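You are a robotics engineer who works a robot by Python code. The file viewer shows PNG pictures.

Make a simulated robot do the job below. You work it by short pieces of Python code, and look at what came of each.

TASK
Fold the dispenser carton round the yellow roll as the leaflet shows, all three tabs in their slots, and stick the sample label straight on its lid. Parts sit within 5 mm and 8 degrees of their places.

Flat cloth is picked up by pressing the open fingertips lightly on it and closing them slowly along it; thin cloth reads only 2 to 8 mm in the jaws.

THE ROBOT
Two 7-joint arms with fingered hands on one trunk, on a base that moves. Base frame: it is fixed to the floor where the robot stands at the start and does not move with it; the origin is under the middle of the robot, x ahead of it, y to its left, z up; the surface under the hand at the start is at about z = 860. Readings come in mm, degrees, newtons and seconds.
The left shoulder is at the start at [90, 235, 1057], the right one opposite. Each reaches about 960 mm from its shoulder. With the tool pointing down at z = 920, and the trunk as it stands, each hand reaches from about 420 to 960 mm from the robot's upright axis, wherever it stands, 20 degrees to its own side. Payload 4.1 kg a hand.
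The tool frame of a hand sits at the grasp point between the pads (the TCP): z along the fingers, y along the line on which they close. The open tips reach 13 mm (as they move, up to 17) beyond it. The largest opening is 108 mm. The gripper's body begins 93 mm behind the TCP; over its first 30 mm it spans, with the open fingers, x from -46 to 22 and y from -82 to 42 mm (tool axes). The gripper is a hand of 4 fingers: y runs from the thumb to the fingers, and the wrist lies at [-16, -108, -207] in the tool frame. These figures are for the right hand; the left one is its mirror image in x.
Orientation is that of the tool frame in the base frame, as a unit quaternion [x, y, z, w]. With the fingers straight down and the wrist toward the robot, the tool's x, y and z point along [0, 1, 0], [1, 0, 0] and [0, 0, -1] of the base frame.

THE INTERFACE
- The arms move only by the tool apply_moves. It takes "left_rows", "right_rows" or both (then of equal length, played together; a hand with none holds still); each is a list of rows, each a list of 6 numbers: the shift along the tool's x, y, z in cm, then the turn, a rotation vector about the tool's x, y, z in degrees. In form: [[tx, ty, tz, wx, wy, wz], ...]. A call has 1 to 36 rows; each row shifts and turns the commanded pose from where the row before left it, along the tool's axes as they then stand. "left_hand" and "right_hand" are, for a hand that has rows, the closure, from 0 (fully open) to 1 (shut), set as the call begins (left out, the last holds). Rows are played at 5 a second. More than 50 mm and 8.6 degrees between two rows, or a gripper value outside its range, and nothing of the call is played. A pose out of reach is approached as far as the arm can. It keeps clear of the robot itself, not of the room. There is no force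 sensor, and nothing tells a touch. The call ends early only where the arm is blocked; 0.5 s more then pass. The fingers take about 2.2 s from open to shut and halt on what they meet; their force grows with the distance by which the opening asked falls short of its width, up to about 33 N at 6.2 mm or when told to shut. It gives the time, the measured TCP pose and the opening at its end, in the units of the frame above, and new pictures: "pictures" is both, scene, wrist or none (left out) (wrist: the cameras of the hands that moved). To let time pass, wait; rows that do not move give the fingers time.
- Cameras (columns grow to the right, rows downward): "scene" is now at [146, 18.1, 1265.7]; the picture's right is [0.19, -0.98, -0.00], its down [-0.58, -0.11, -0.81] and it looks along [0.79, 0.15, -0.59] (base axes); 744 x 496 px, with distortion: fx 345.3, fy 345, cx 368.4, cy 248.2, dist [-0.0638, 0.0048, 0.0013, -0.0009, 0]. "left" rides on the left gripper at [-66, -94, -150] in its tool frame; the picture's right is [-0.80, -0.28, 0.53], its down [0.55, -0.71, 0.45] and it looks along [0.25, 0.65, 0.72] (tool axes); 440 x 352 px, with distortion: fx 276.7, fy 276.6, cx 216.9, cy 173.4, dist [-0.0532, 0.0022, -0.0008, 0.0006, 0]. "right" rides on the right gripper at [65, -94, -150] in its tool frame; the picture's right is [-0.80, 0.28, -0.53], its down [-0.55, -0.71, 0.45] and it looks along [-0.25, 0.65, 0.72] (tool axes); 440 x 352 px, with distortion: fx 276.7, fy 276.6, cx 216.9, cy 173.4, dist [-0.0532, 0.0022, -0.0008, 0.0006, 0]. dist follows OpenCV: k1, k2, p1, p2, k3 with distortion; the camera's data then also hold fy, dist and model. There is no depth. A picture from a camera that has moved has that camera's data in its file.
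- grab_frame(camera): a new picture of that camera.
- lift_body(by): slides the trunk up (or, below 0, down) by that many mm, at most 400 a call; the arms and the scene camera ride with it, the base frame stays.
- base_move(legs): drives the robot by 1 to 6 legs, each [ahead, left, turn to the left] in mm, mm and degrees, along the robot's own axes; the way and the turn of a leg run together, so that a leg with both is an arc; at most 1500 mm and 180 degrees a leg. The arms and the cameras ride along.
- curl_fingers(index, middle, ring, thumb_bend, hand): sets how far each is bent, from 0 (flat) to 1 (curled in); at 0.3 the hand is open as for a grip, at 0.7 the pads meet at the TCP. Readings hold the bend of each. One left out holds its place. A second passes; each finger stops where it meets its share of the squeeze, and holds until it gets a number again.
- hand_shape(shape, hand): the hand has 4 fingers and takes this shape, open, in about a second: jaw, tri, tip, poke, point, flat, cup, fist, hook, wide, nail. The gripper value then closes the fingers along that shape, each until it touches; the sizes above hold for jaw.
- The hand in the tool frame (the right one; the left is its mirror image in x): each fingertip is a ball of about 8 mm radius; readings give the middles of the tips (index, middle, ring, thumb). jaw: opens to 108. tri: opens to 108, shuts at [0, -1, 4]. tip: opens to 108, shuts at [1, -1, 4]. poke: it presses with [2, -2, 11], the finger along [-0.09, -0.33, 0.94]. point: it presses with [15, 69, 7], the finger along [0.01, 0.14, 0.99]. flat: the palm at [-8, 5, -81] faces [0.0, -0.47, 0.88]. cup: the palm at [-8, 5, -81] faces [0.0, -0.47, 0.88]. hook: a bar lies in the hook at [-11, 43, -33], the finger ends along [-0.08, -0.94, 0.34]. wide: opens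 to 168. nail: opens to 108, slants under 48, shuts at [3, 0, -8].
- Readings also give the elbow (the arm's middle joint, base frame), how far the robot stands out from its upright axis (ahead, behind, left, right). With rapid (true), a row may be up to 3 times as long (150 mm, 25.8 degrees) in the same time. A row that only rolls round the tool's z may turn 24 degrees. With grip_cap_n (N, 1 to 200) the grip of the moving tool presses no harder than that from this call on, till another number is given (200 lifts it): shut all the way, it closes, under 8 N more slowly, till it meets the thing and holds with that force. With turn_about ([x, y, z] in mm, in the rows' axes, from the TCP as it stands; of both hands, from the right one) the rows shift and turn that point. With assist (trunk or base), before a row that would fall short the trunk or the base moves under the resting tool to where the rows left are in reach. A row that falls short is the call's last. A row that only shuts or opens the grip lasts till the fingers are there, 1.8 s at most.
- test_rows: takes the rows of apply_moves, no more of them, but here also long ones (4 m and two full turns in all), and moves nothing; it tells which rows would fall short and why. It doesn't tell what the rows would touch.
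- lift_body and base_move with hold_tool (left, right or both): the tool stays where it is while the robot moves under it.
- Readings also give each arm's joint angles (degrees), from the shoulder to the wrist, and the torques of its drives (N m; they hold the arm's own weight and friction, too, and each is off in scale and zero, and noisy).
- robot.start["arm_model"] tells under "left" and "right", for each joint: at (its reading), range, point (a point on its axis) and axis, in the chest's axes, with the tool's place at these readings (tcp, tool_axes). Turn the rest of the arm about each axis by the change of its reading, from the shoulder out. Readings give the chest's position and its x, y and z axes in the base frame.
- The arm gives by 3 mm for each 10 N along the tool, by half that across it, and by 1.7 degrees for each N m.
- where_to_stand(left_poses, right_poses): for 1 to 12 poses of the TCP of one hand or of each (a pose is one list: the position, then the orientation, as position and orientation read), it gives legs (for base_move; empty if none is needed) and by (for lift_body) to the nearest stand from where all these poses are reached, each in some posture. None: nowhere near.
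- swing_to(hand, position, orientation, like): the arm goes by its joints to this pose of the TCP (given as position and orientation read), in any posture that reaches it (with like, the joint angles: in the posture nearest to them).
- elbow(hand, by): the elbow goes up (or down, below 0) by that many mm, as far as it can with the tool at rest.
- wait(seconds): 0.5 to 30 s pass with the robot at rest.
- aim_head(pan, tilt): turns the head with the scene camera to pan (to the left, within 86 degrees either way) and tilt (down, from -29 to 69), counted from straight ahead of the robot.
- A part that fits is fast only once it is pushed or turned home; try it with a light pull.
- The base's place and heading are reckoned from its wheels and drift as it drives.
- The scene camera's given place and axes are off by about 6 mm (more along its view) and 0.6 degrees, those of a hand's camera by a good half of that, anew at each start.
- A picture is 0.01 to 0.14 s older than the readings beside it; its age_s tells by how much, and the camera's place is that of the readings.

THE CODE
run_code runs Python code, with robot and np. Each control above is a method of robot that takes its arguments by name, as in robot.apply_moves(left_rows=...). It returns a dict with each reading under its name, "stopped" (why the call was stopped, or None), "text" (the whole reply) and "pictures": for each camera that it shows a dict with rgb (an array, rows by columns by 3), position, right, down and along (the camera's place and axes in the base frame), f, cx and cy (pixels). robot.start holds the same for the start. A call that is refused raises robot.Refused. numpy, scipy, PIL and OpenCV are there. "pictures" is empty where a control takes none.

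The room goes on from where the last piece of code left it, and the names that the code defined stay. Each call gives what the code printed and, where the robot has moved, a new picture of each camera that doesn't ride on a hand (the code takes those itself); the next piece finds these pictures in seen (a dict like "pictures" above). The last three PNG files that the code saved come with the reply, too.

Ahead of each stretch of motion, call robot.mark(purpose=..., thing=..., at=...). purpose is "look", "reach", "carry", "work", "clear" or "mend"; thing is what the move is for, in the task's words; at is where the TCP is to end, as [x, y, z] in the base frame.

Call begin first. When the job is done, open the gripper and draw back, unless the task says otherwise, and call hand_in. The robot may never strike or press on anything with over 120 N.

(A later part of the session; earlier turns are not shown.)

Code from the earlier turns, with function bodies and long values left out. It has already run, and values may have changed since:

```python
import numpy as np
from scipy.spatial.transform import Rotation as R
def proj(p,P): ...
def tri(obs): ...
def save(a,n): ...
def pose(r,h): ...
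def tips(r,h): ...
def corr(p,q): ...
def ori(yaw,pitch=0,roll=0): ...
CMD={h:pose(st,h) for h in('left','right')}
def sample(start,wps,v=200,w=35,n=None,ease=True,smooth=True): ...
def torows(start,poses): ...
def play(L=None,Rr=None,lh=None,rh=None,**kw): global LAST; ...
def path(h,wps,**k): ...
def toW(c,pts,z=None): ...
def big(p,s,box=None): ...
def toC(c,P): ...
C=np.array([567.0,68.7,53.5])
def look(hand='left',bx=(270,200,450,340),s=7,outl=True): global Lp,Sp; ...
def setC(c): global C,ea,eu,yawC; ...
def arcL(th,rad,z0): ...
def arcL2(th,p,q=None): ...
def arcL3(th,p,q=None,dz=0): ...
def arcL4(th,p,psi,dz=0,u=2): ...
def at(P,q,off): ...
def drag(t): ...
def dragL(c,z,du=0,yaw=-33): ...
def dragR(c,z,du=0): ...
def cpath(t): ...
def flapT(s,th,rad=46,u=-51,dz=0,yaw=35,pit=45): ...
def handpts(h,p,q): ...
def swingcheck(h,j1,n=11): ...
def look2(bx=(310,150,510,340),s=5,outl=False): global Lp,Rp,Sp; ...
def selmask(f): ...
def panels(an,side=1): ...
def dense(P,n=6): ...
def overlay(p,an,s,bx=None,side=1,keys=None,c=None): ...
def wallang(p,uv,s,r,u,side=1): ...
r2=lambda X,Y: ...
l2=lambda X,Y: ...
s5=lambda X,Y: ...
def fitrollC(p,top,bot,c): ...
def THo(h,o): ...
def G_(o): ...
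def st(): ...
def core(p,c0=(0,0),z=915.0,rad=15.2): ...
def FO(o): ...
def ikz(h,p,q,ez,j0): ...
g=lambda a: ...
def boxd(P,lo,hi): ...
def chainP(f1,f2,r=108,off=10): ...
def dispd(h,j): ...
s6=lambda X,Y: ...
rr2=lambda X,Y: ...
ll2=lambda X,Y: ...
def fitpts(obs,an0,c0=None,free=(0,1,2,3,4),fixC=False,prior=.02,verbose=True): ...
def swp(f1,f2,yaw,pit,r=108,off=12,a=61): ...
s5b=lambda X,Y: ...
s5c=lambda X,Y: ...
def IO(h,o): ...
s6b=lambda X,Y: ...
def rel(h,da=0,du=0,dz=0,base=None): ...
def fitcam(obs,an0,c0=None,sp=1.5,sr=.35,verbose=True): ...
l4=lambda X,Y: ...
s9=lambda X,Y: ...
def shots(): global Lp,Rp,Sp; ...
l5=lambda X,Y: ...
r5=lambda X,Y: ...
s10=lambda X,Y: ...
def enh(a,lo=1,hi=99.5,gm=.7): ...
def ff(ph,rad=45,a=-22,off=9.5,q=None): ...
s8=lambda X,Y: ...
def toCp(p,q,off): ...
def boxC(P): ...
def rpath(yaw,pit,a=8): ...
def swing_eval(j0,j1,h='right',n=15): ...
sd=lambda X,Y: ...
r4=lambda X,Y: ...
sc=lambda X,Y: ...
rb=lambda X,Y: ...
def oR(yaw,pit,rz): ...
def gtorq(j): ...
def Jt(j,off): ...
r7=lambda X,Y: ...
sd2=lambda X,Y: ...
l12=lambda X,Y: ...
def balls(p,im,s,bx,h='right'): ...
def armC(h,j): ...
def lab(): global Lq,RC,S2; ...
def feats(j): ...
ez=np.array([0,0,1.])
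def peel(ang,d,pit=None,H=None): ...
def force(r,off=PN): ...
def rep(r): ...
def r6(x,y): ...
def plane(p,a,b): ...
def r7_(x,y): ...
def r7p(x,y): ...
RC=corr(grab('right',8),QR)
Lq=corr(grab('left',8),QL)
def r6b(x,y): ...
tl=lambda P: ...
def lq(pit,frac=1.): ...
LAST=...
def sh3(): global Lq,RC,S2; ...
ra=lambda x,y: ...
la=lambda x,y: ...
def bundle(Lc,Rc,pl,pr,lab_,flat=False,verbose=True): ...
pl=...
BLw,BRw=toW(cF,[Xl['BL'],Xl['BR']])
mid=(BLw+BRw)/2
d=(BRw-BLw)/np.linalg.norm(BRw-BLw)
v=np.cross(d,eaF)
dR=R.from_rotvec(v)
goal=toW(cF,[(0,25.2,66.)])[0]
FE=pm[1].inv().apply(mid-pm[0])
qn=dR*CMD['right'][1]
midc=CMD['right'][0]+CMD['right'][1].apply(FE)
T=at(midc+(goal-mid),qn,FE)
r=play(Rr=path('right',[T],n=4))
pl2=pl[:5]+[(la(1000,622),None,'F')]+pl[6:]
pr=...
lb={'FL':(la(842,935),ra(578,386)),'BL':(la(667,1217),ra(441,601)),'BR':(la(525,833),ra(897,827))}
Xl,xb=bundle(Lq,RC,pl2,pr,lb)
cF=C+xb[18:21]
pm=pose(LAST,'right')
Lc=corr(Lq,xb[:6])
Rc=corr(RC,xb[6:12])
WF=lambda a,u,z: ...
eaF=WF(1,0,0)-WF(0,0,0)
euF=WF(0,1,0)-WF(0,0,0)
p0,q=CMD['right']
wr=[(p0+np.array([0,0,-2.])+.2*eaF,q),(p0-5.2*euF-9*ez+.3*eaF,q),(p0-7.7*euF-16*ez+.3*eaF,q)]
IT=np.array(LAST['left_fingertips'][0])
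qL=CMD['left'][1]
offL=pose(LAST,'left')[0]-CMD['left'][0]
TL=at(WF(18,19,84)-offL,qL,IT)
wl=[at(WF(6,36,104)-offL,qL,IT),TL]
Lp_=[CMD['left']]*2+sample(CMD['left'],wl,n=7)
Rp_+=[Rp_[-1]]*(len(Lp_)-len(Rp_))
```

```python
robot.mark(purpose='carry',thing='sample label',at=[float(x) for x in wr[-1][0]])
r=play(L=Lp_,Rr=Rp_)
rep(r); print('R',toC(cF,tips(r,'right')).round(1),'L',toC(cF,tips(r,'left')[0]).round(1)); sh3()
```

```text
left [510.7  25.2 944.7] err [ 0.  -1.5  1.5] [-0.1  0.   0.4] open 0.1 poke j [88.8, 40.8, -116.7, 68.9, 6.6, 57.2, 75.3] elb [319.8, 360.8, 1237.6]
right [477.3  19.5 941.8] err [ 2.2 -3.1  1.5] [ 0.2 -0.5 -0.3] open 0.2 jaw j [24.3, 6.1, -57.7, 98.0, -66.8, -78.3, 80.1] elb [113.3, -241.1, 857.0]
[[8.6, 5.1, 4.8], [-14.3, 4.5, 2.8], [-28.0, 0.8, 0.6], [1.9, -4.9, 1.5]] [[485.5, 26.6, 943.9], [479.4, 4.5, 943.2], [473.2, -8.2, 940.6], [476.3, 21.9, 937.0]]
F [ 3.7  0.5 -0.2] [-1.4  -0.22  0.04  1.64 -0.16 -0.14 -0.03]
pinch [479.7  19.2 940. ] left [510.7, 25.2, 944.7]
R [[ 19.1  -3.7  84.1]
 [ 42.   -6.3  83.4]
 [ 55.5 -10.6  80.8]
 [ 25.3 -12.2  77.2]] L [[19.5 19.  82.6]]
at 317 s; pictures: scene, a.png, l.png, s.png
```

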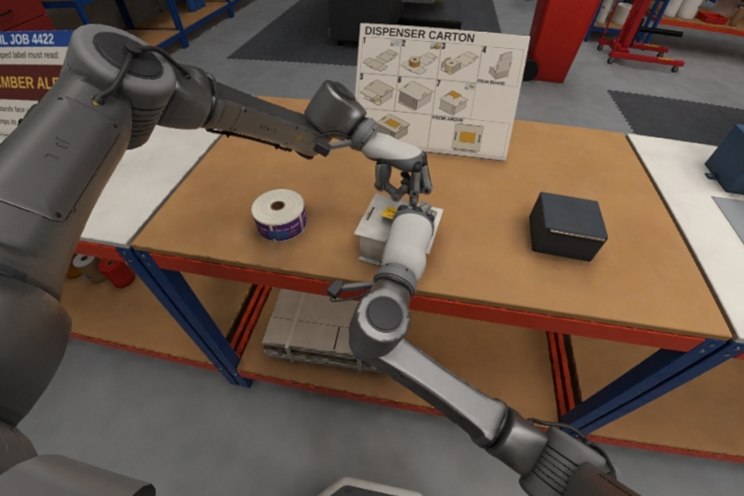

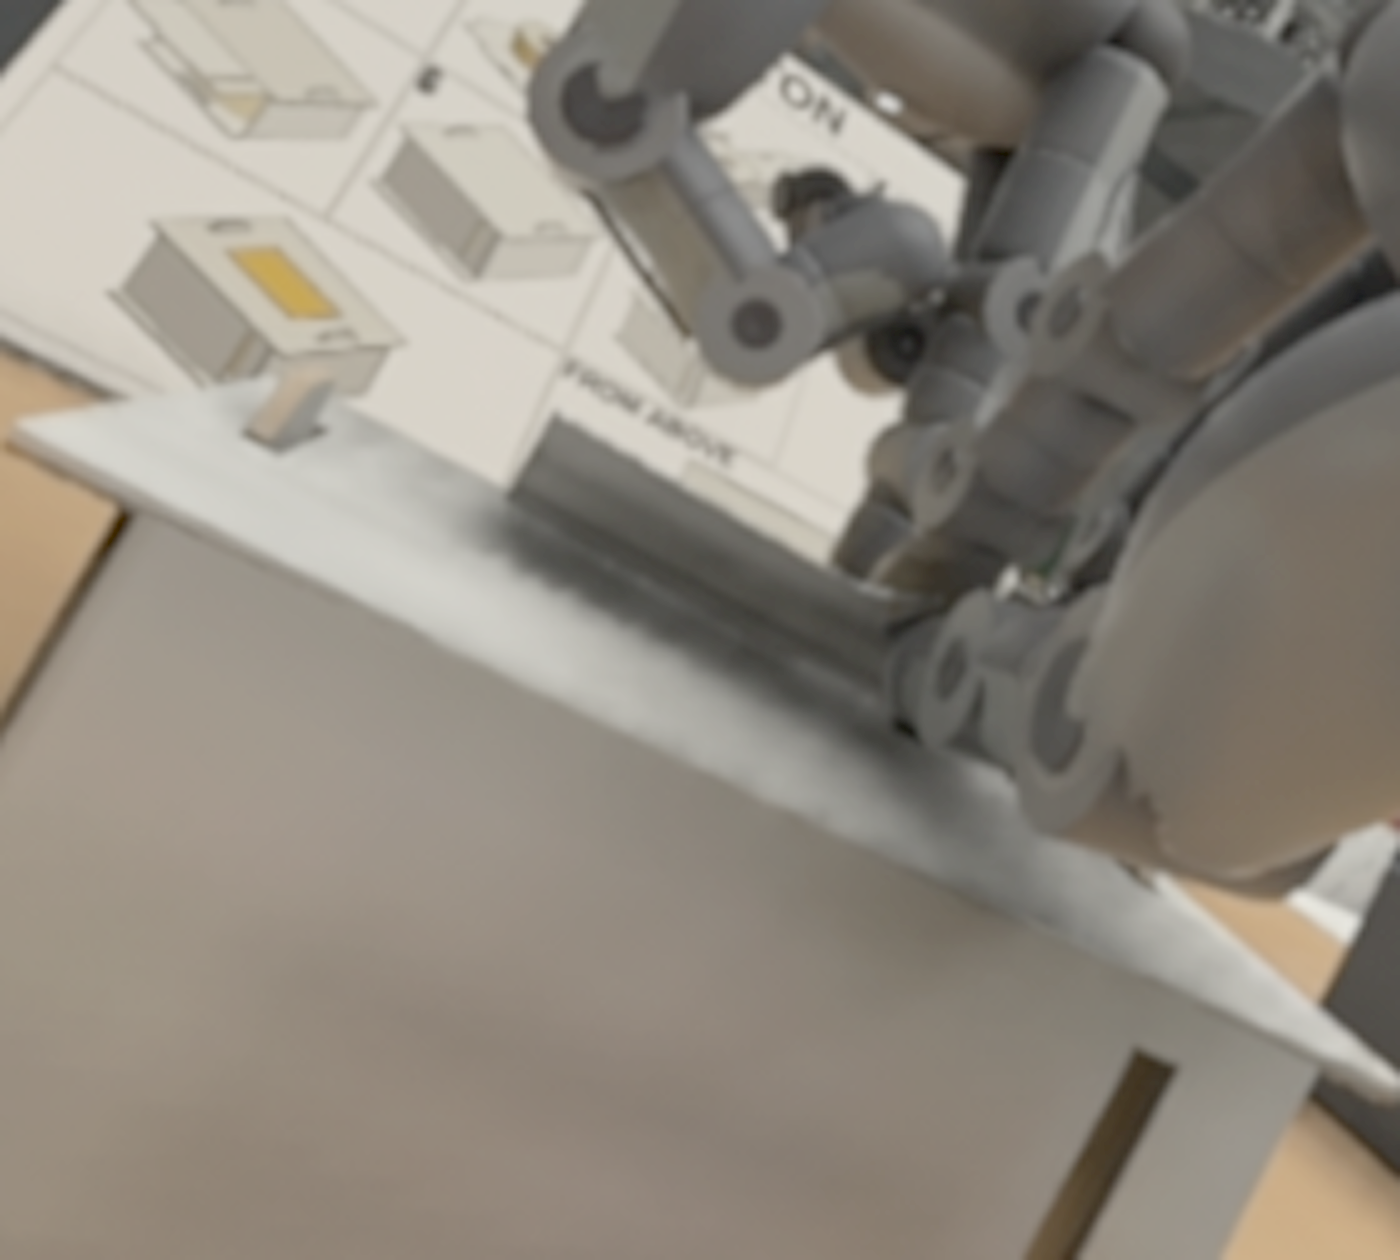

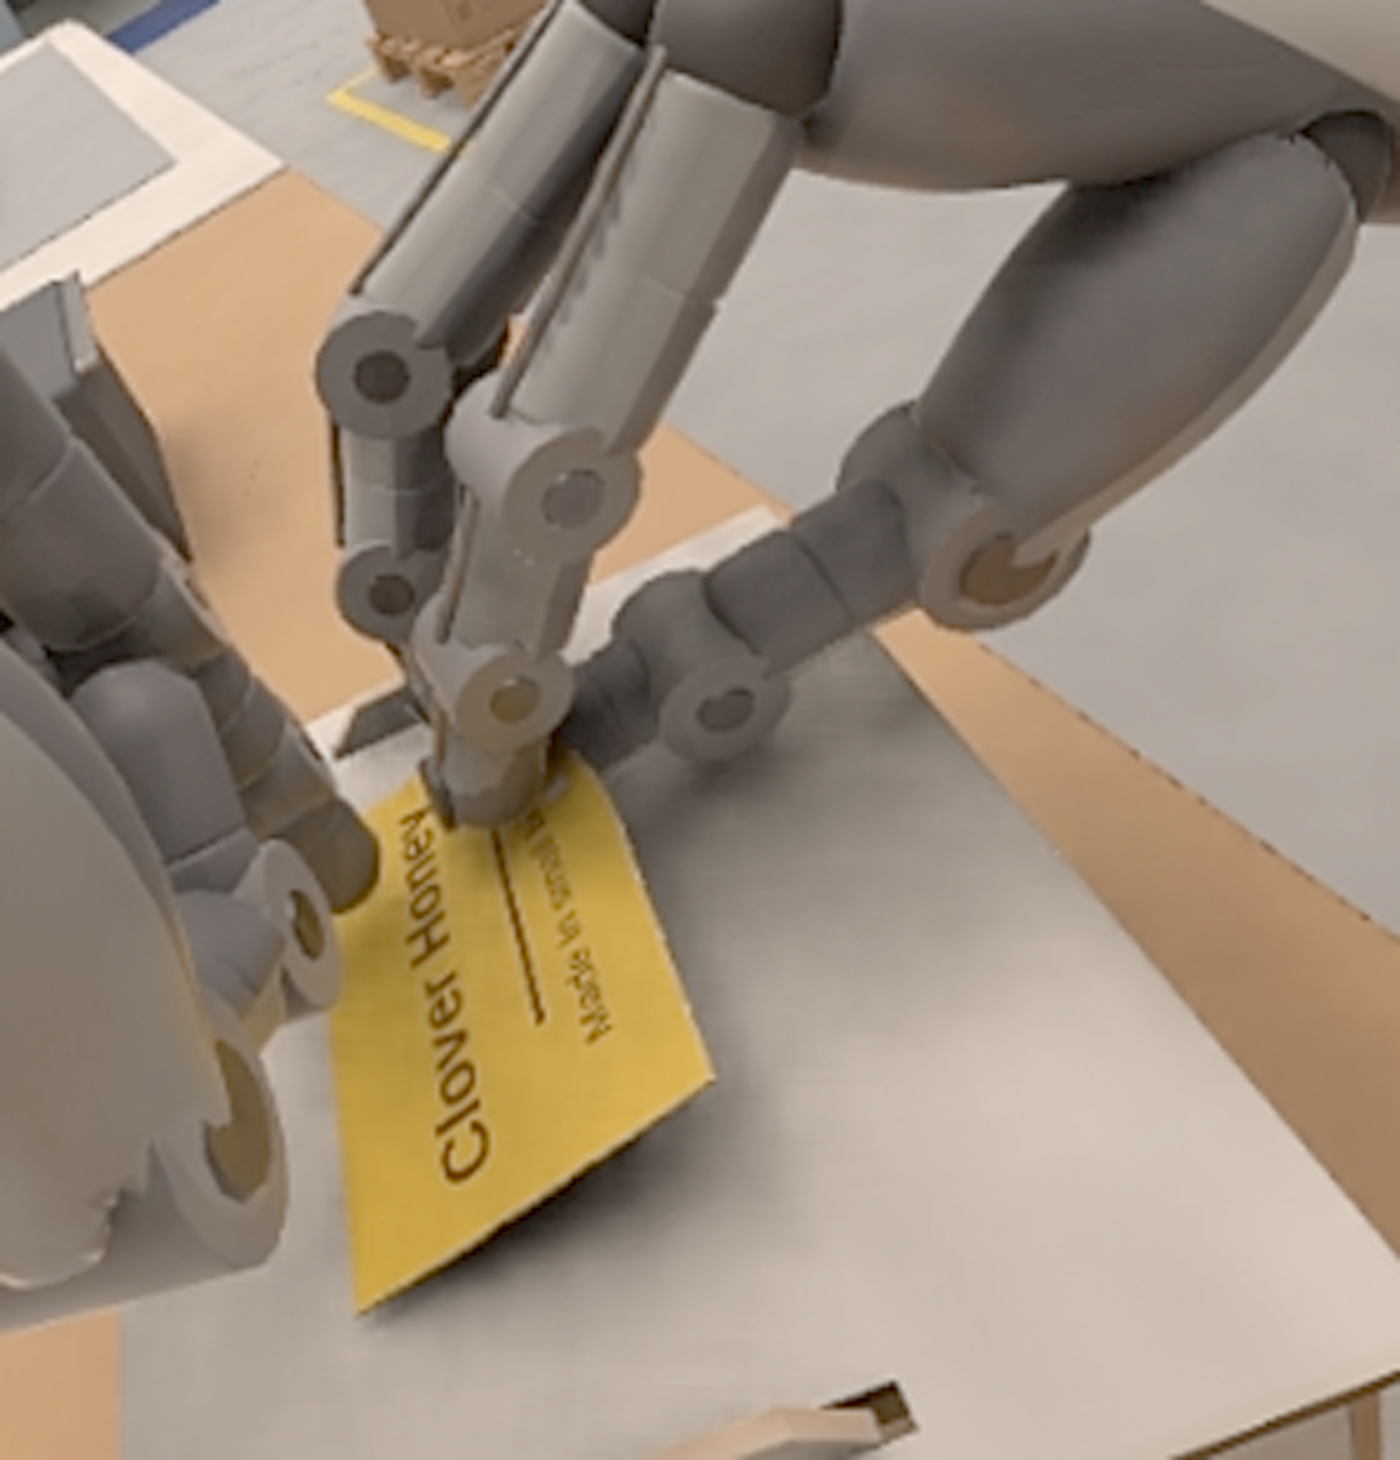

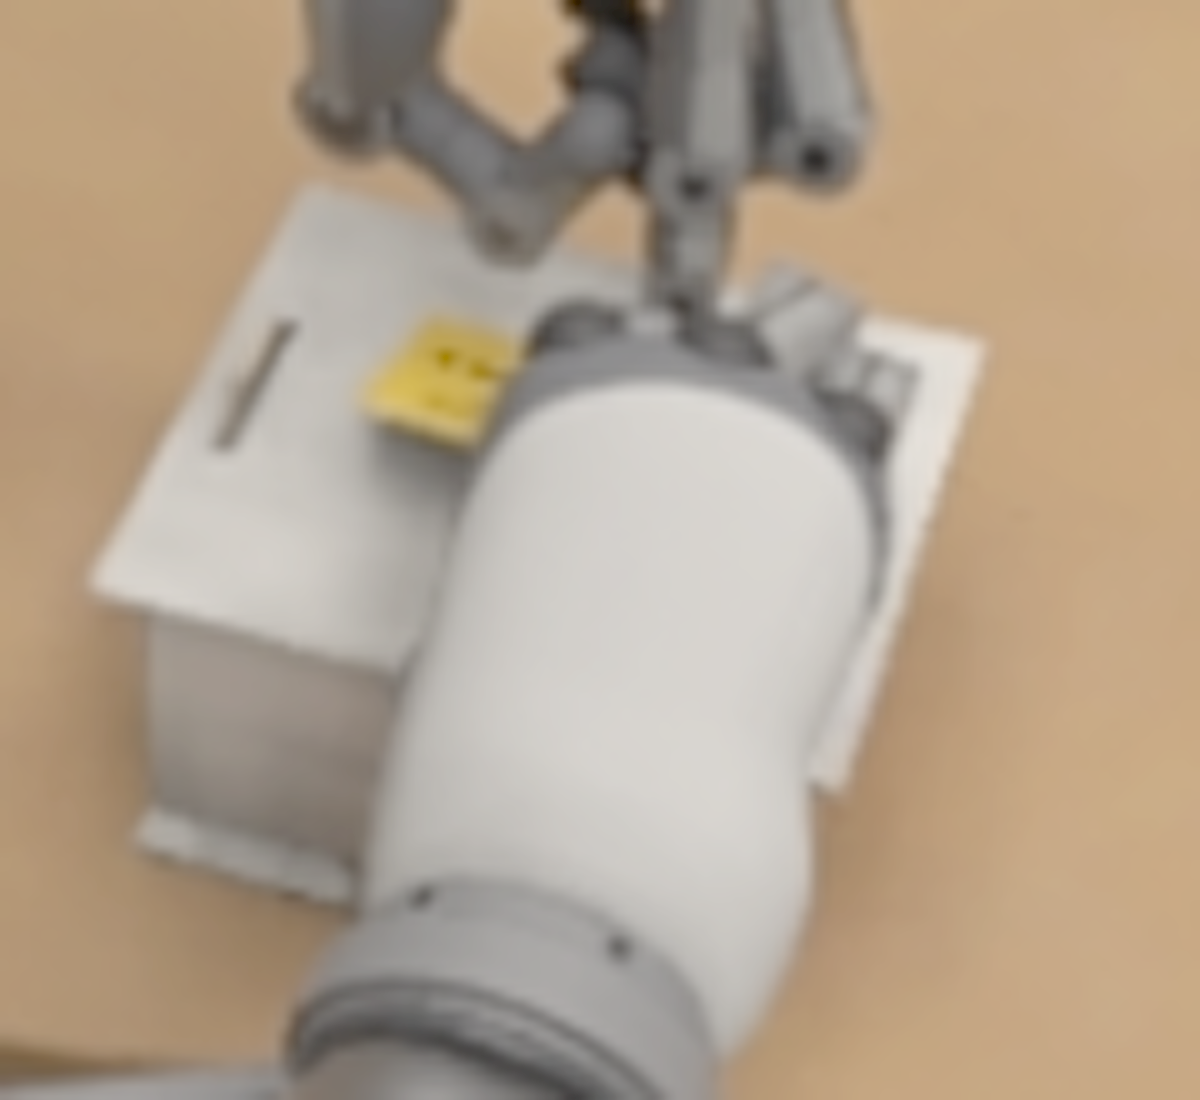

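```python
pl=[(la(120,1320),None,'B'),(la(120,1455),None,'B'),(la(765,507),'R','F'),(la(1400,1262),None,'F'),(la(1175,1457),'L',None),(la(1400,1373),'L',None),(la(305,722),'R',None),(la(895,1382),'Li','sF'),(la(917,1427),'Lo','sF'),(la(337,757),'Ri','sB')]
pr=[(ra(8,428),'L','F'),(ra(1400,1075),None,'F'),(ra(243,435),'Lo','sF'),(ra(280,450),'Li','sF'),(ra(328,432),'Li','sB'),(ra(1155,882),'Ro','sF'),(ra(1300,995),'R',None),(ra(470,470),None,'B')]
lb={'FL':(la(716,1079),ra(557,412)),'BL':(la(358,1315),ra(505,495)),'Bmid':(la(328,1020),None),'Redge':(la(365,812),None)}
Xl,xb2=bundle(Lq,RC,pl,pr,lb)
save(g(big(Lq,12,(200,170,320,340))),'l.png')
```

```text
cams [-3.4  0.7  0.8 -0.6  0.8 -0.5  0.7  0.  -1.5 -0.3 -0.2  0.6] dims [72.  61.8 58.5 62.6 19.2  0.1] dC [-1.8  1.5  0.3] rms 0.84
FL [-34.9 -16.2  82.4] +- [0.4 0.4 0.3]
BL [-33.7  30.6  65.7] +- [0.5 0.5 0.4]
Bmid [ 7.9 28.6 64.5] +- [1.1 0.6 1. ]
Redge [43.5 16.8 64.5] +- [1.4 0.6 1. ]
at 317 s; pictures: none, as the robot has not moved
```

```python
piv=WF(25,27.5,64); dR=R.from_euler('z',2.5,degrees=True)
p0,q=CMD['right']
T=(piv+dR.apply(p0-piv)-4.6*eaF-1.2*euF,dR*q)
robot.mark(purpose='carry',thing='sample label',at=[float(x) for x in T[0]])
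r=play(Rr=path('right',[T],n=3))
rep(r); print('R',toC(cF,tips(r,'right')).round(1),'L',toC(cF,tips(r,'left')[0]).round(1)); sh3()
```

```text
right [476.2  24.2 942.3] err [ 1.8 -1.3  2. ] [ 0.1 -0.3  0. ] open 0.1 jaw j [24.2, 7.3, -58.1, 99.2, -65.5, -76.3, 79.9] elb [116.6, -250.6, 857.0]
[[8.6, 5.1, 4.8], [-11.0, 4.2, 3.2], [-28.0, 0.8, 0.6], [1.9, -4.9, 1.5]] [[484.1, 31.7, 944.3], [479.7, 12.6, 943.5], [473.4, -3.7, 941.2], [475.0, 26.5, 937.5]]
F [ 2.2  0.3 -0.5] [-0.81  0.51  0.08  1.77 -0.14  0.04 -0.04]
pinch [478.6  24.  940.5] left [510.7, 25.4, 944.7]
R [[ 14.3  -6.   84.5]
 [ 34.   -7.3  83.7]
 [ 50.9 -11.   81.4]
 [ 20.9 -14.1  77.7]] L [[19.3 18.9 82.6]]
at 318 s; pictures: scene, a.png, l.png, s.png
```

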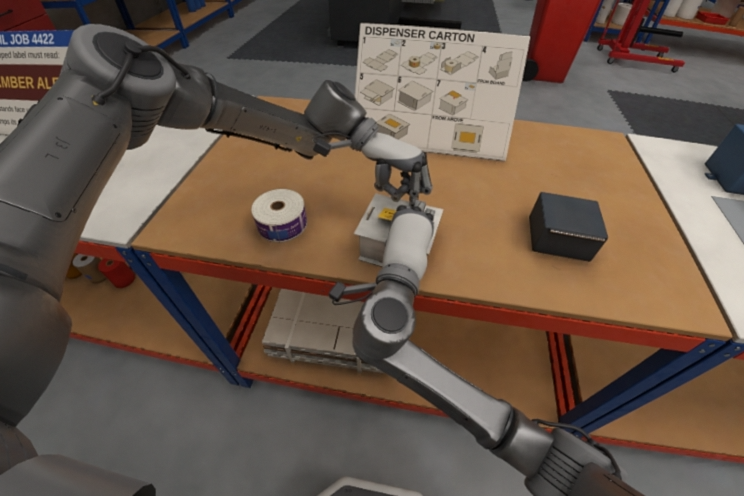

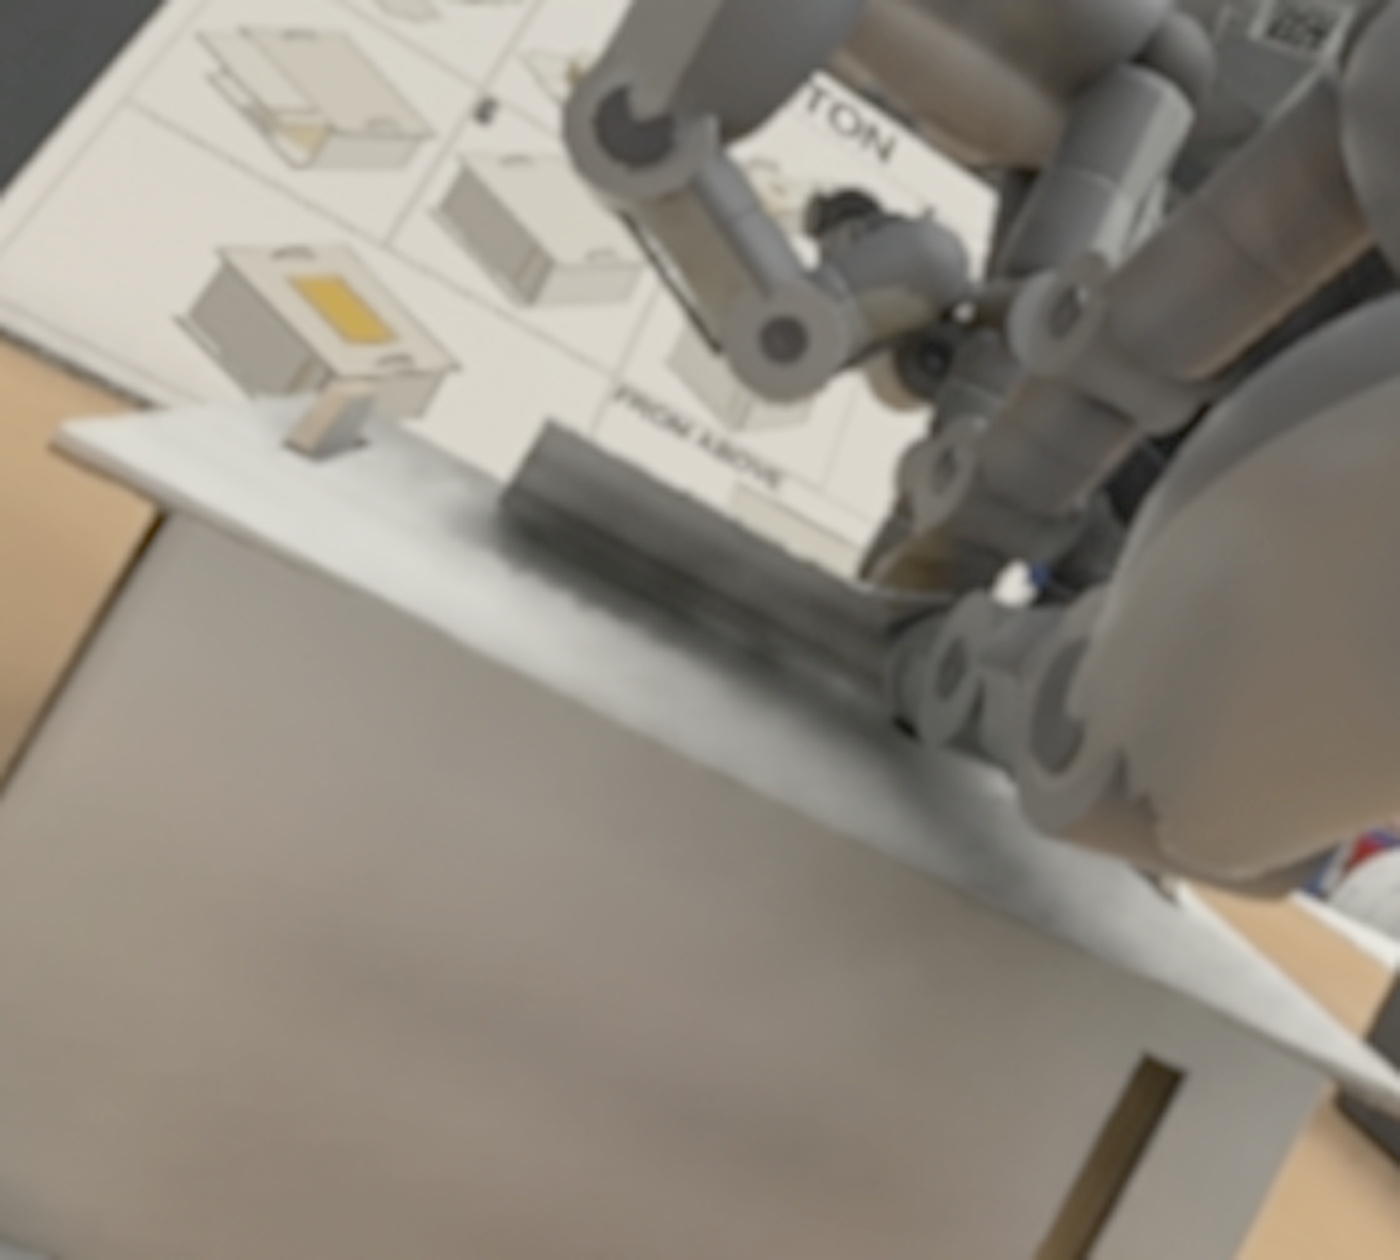

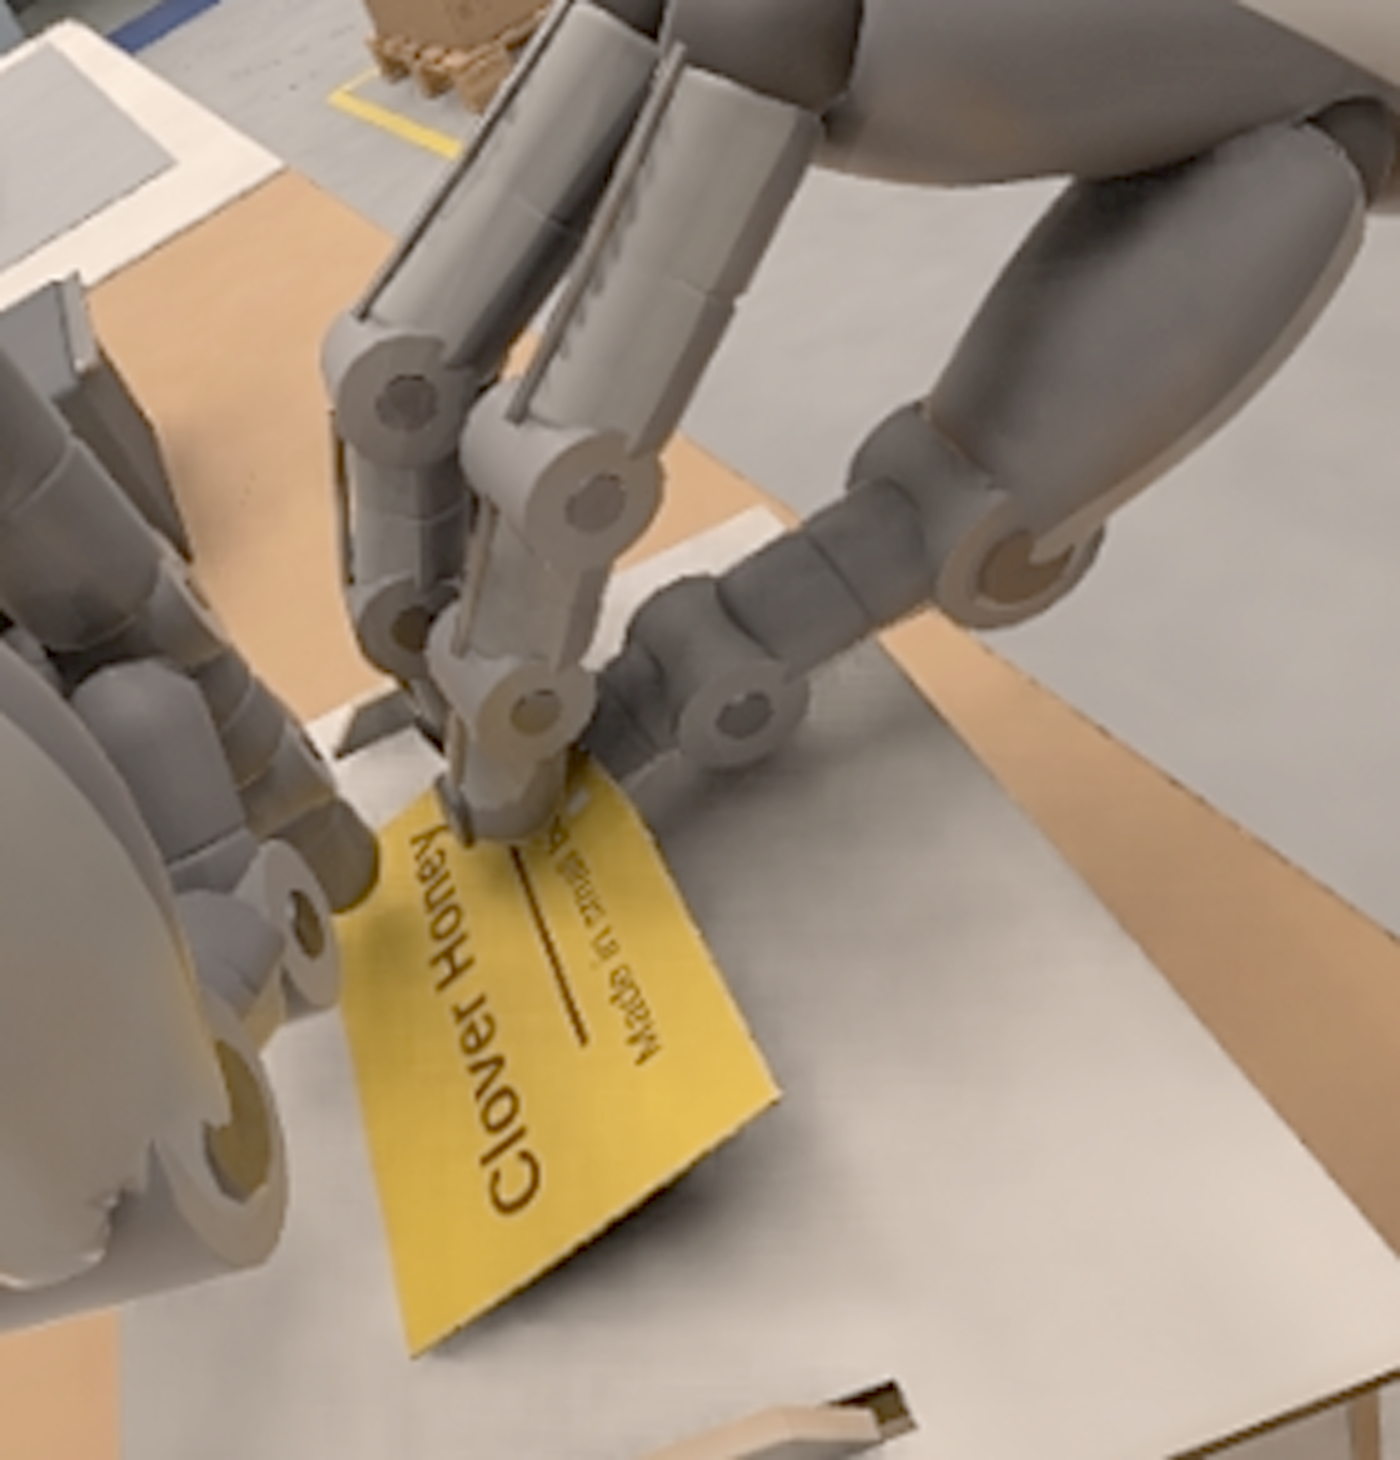

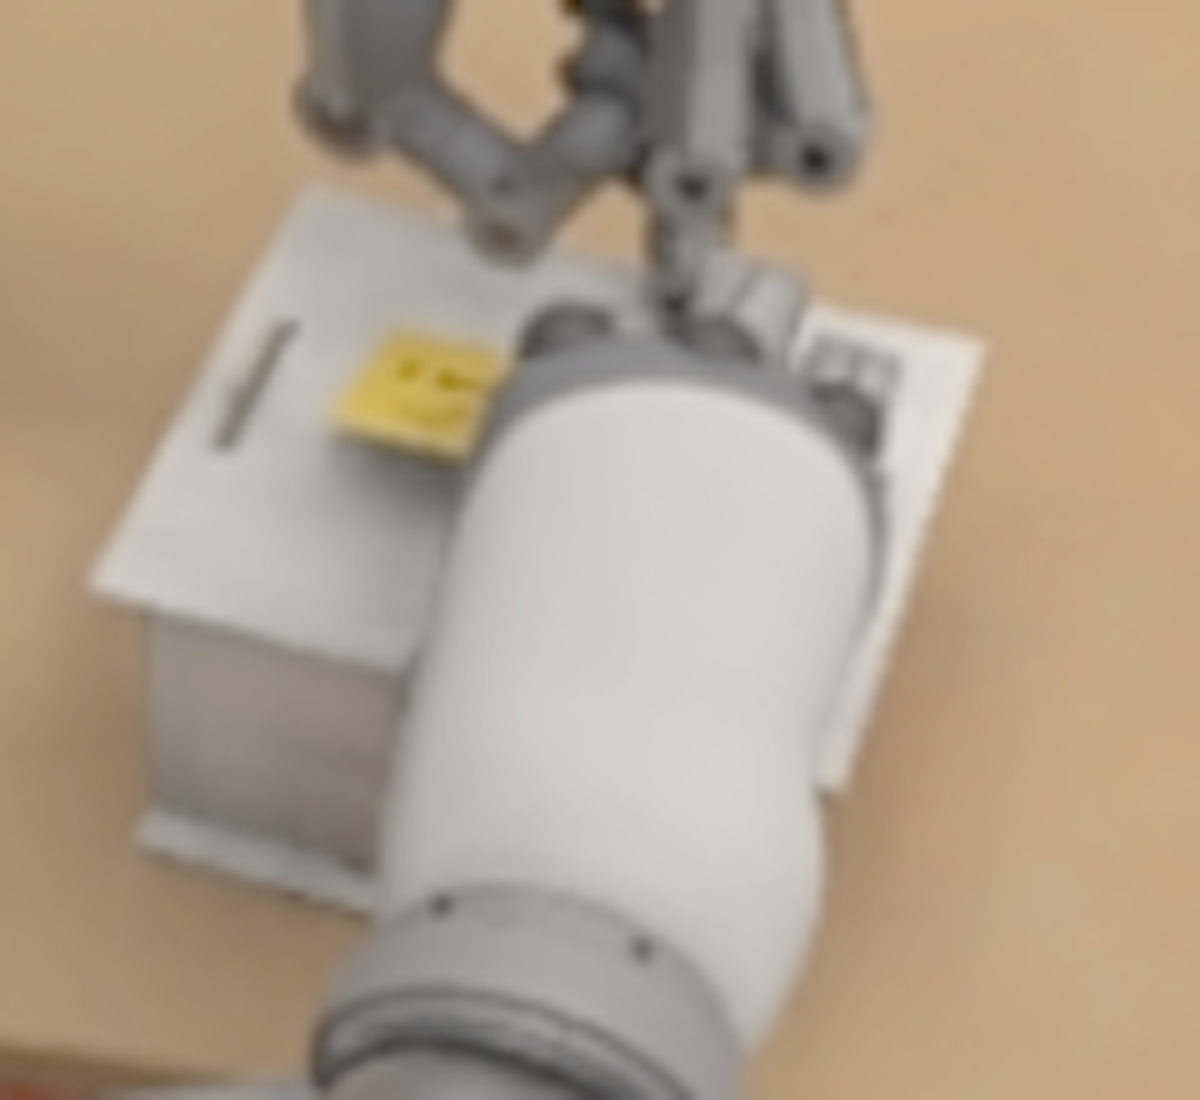

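```python
pr=[(ra(52,432),'L','F'),(ra(1400,1095),None,'F'),(ra(285,445),'Lo','sF'),(ra(318,461),'Li','sF'),(ra(370,444),'Li','sB'),(ra(1178,905),'Ro','sF'),(ra(1330,1020),'R',None),(ra(470,467),None,'B')]
lb={'FL':(la(782,1099),ra(549,420)),'BL':(la(413,1360),ra(498,498)),'Bmid':(la(340,1020),None),'Redge':(la(378,835),None)}
Xl,xb2=bundle(Lq,RC,pl,pr,lb)
Lc=corr(Lq,xb2[:6]); cF2=C+xb2[18:21]
for P in [(0,25.2,64.5),(37.6,25.2,64.5),(-37.6,25.2,64.5),(18,17,64.5),(18,17,72.5)]: print(P,((proj(Lc,toW(cF2,[P]))[0]+.5-[160,60])*5).round())
print(toC(cF2,tips(LAST,'left')[0]), ((proj(Lc,tips(LAST,'left')[0])[0]+.5-[160,60])*5).round())
```

```text
cams [-2.8  0.6  0.9 -0.5  0.6 -0.6 -0.1  0.5 -1.  -0.4 -0.3  0.2] dims [72.1 61.8 58.7 62.7 19.2  0.2] dC [-2.3  1.2  0.4] rms 0.86
FL [-39.2 -21.   81.2] +- [0.4 0.4 0.3]
BL [-40.4  25.7  64.7] +- [0.5 0.4 0.4]
Bmid [ 7.  27.  64.5] +- [1.1 0.6 1. ]
Redge [37.5 15.7 64.5] +- [1.3 0.5 1. ]
(0, 25.2, 64.5) [ 360. 1057.]
(37.6, 25.2, 64.5) [322. 860.]
(-37.6, 25.2, 64.5) [ 413. 1334.]
(18, 17, 64.5) [393. 932.]
(18, 17, 72.5) [369. 896.]
[[19.95180451 18.92717413 82.58939524]] [322. 845.]
at 318 s; pictures: none, as the robot has not moved
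```

```python
p0,q=CMD['left']
TL=(p0-1.3*eaF-1.4*euF-16*ez,q)
robot.mark(purpose='work',thing='sample label',at=[float(x) for x in TL[0]])
tq0=np.array(LAST['left_joint torques'])
r=play(L=path('left',[(p0-1.3*eaF-1.4*euF-7*ez,q),TL],n=6))
rep(r); print('R',toC(cF,tips(r,'right')).round(1),'L',toC(cF,tips(r,'left')[0]).round(1),r['left_fingertips'][0],np.array(r['left_joint torques'])-tq0); sh3()
```

```text
left [508.6  28.9 933.7] err [-0.9  0.7  6.5] [-0.3  0.   0.3] open 0.1 poke j [87.6, 40.8, -116.4, 68.9, 6.4, 56.9, 74.4] elb [323.9, 361.6, 1229.9]
[[8.2, 4.4, 4.0], [-10.8, 5.9, 3.7], [-28.0, 0.8, 0.6], [1.9, -4.9, 1.5]] [[483.0, 31.7, 944.0], [481.1, 12.7, 944.5], [473.4, -3.5, 941.2], [475.0, 26.7, 937.4]]
F [ 2.6  0.8 -1.4] [-0.68  0.34  0.47  1.94 -0.42 -0.   -0.01]
pinch [478.6  24.2 940.4] left [508.6, 28.9, 933.7]
R [[ 14.5  -7.   84.2]
 [ 33.6  -6.   84.7]
 [ 50.8 -11.   81.4]
 [ 20.7 -14.1  77.6]] L [[16.2 16.3 71.6]] [-1.9, 1.8, 3.5] [-5.56 -0.68 -3.24 -0.54 -1.29 -1.27 -0.25]
at 320 s; pictures: scene, a.png, l.png, s.png
```

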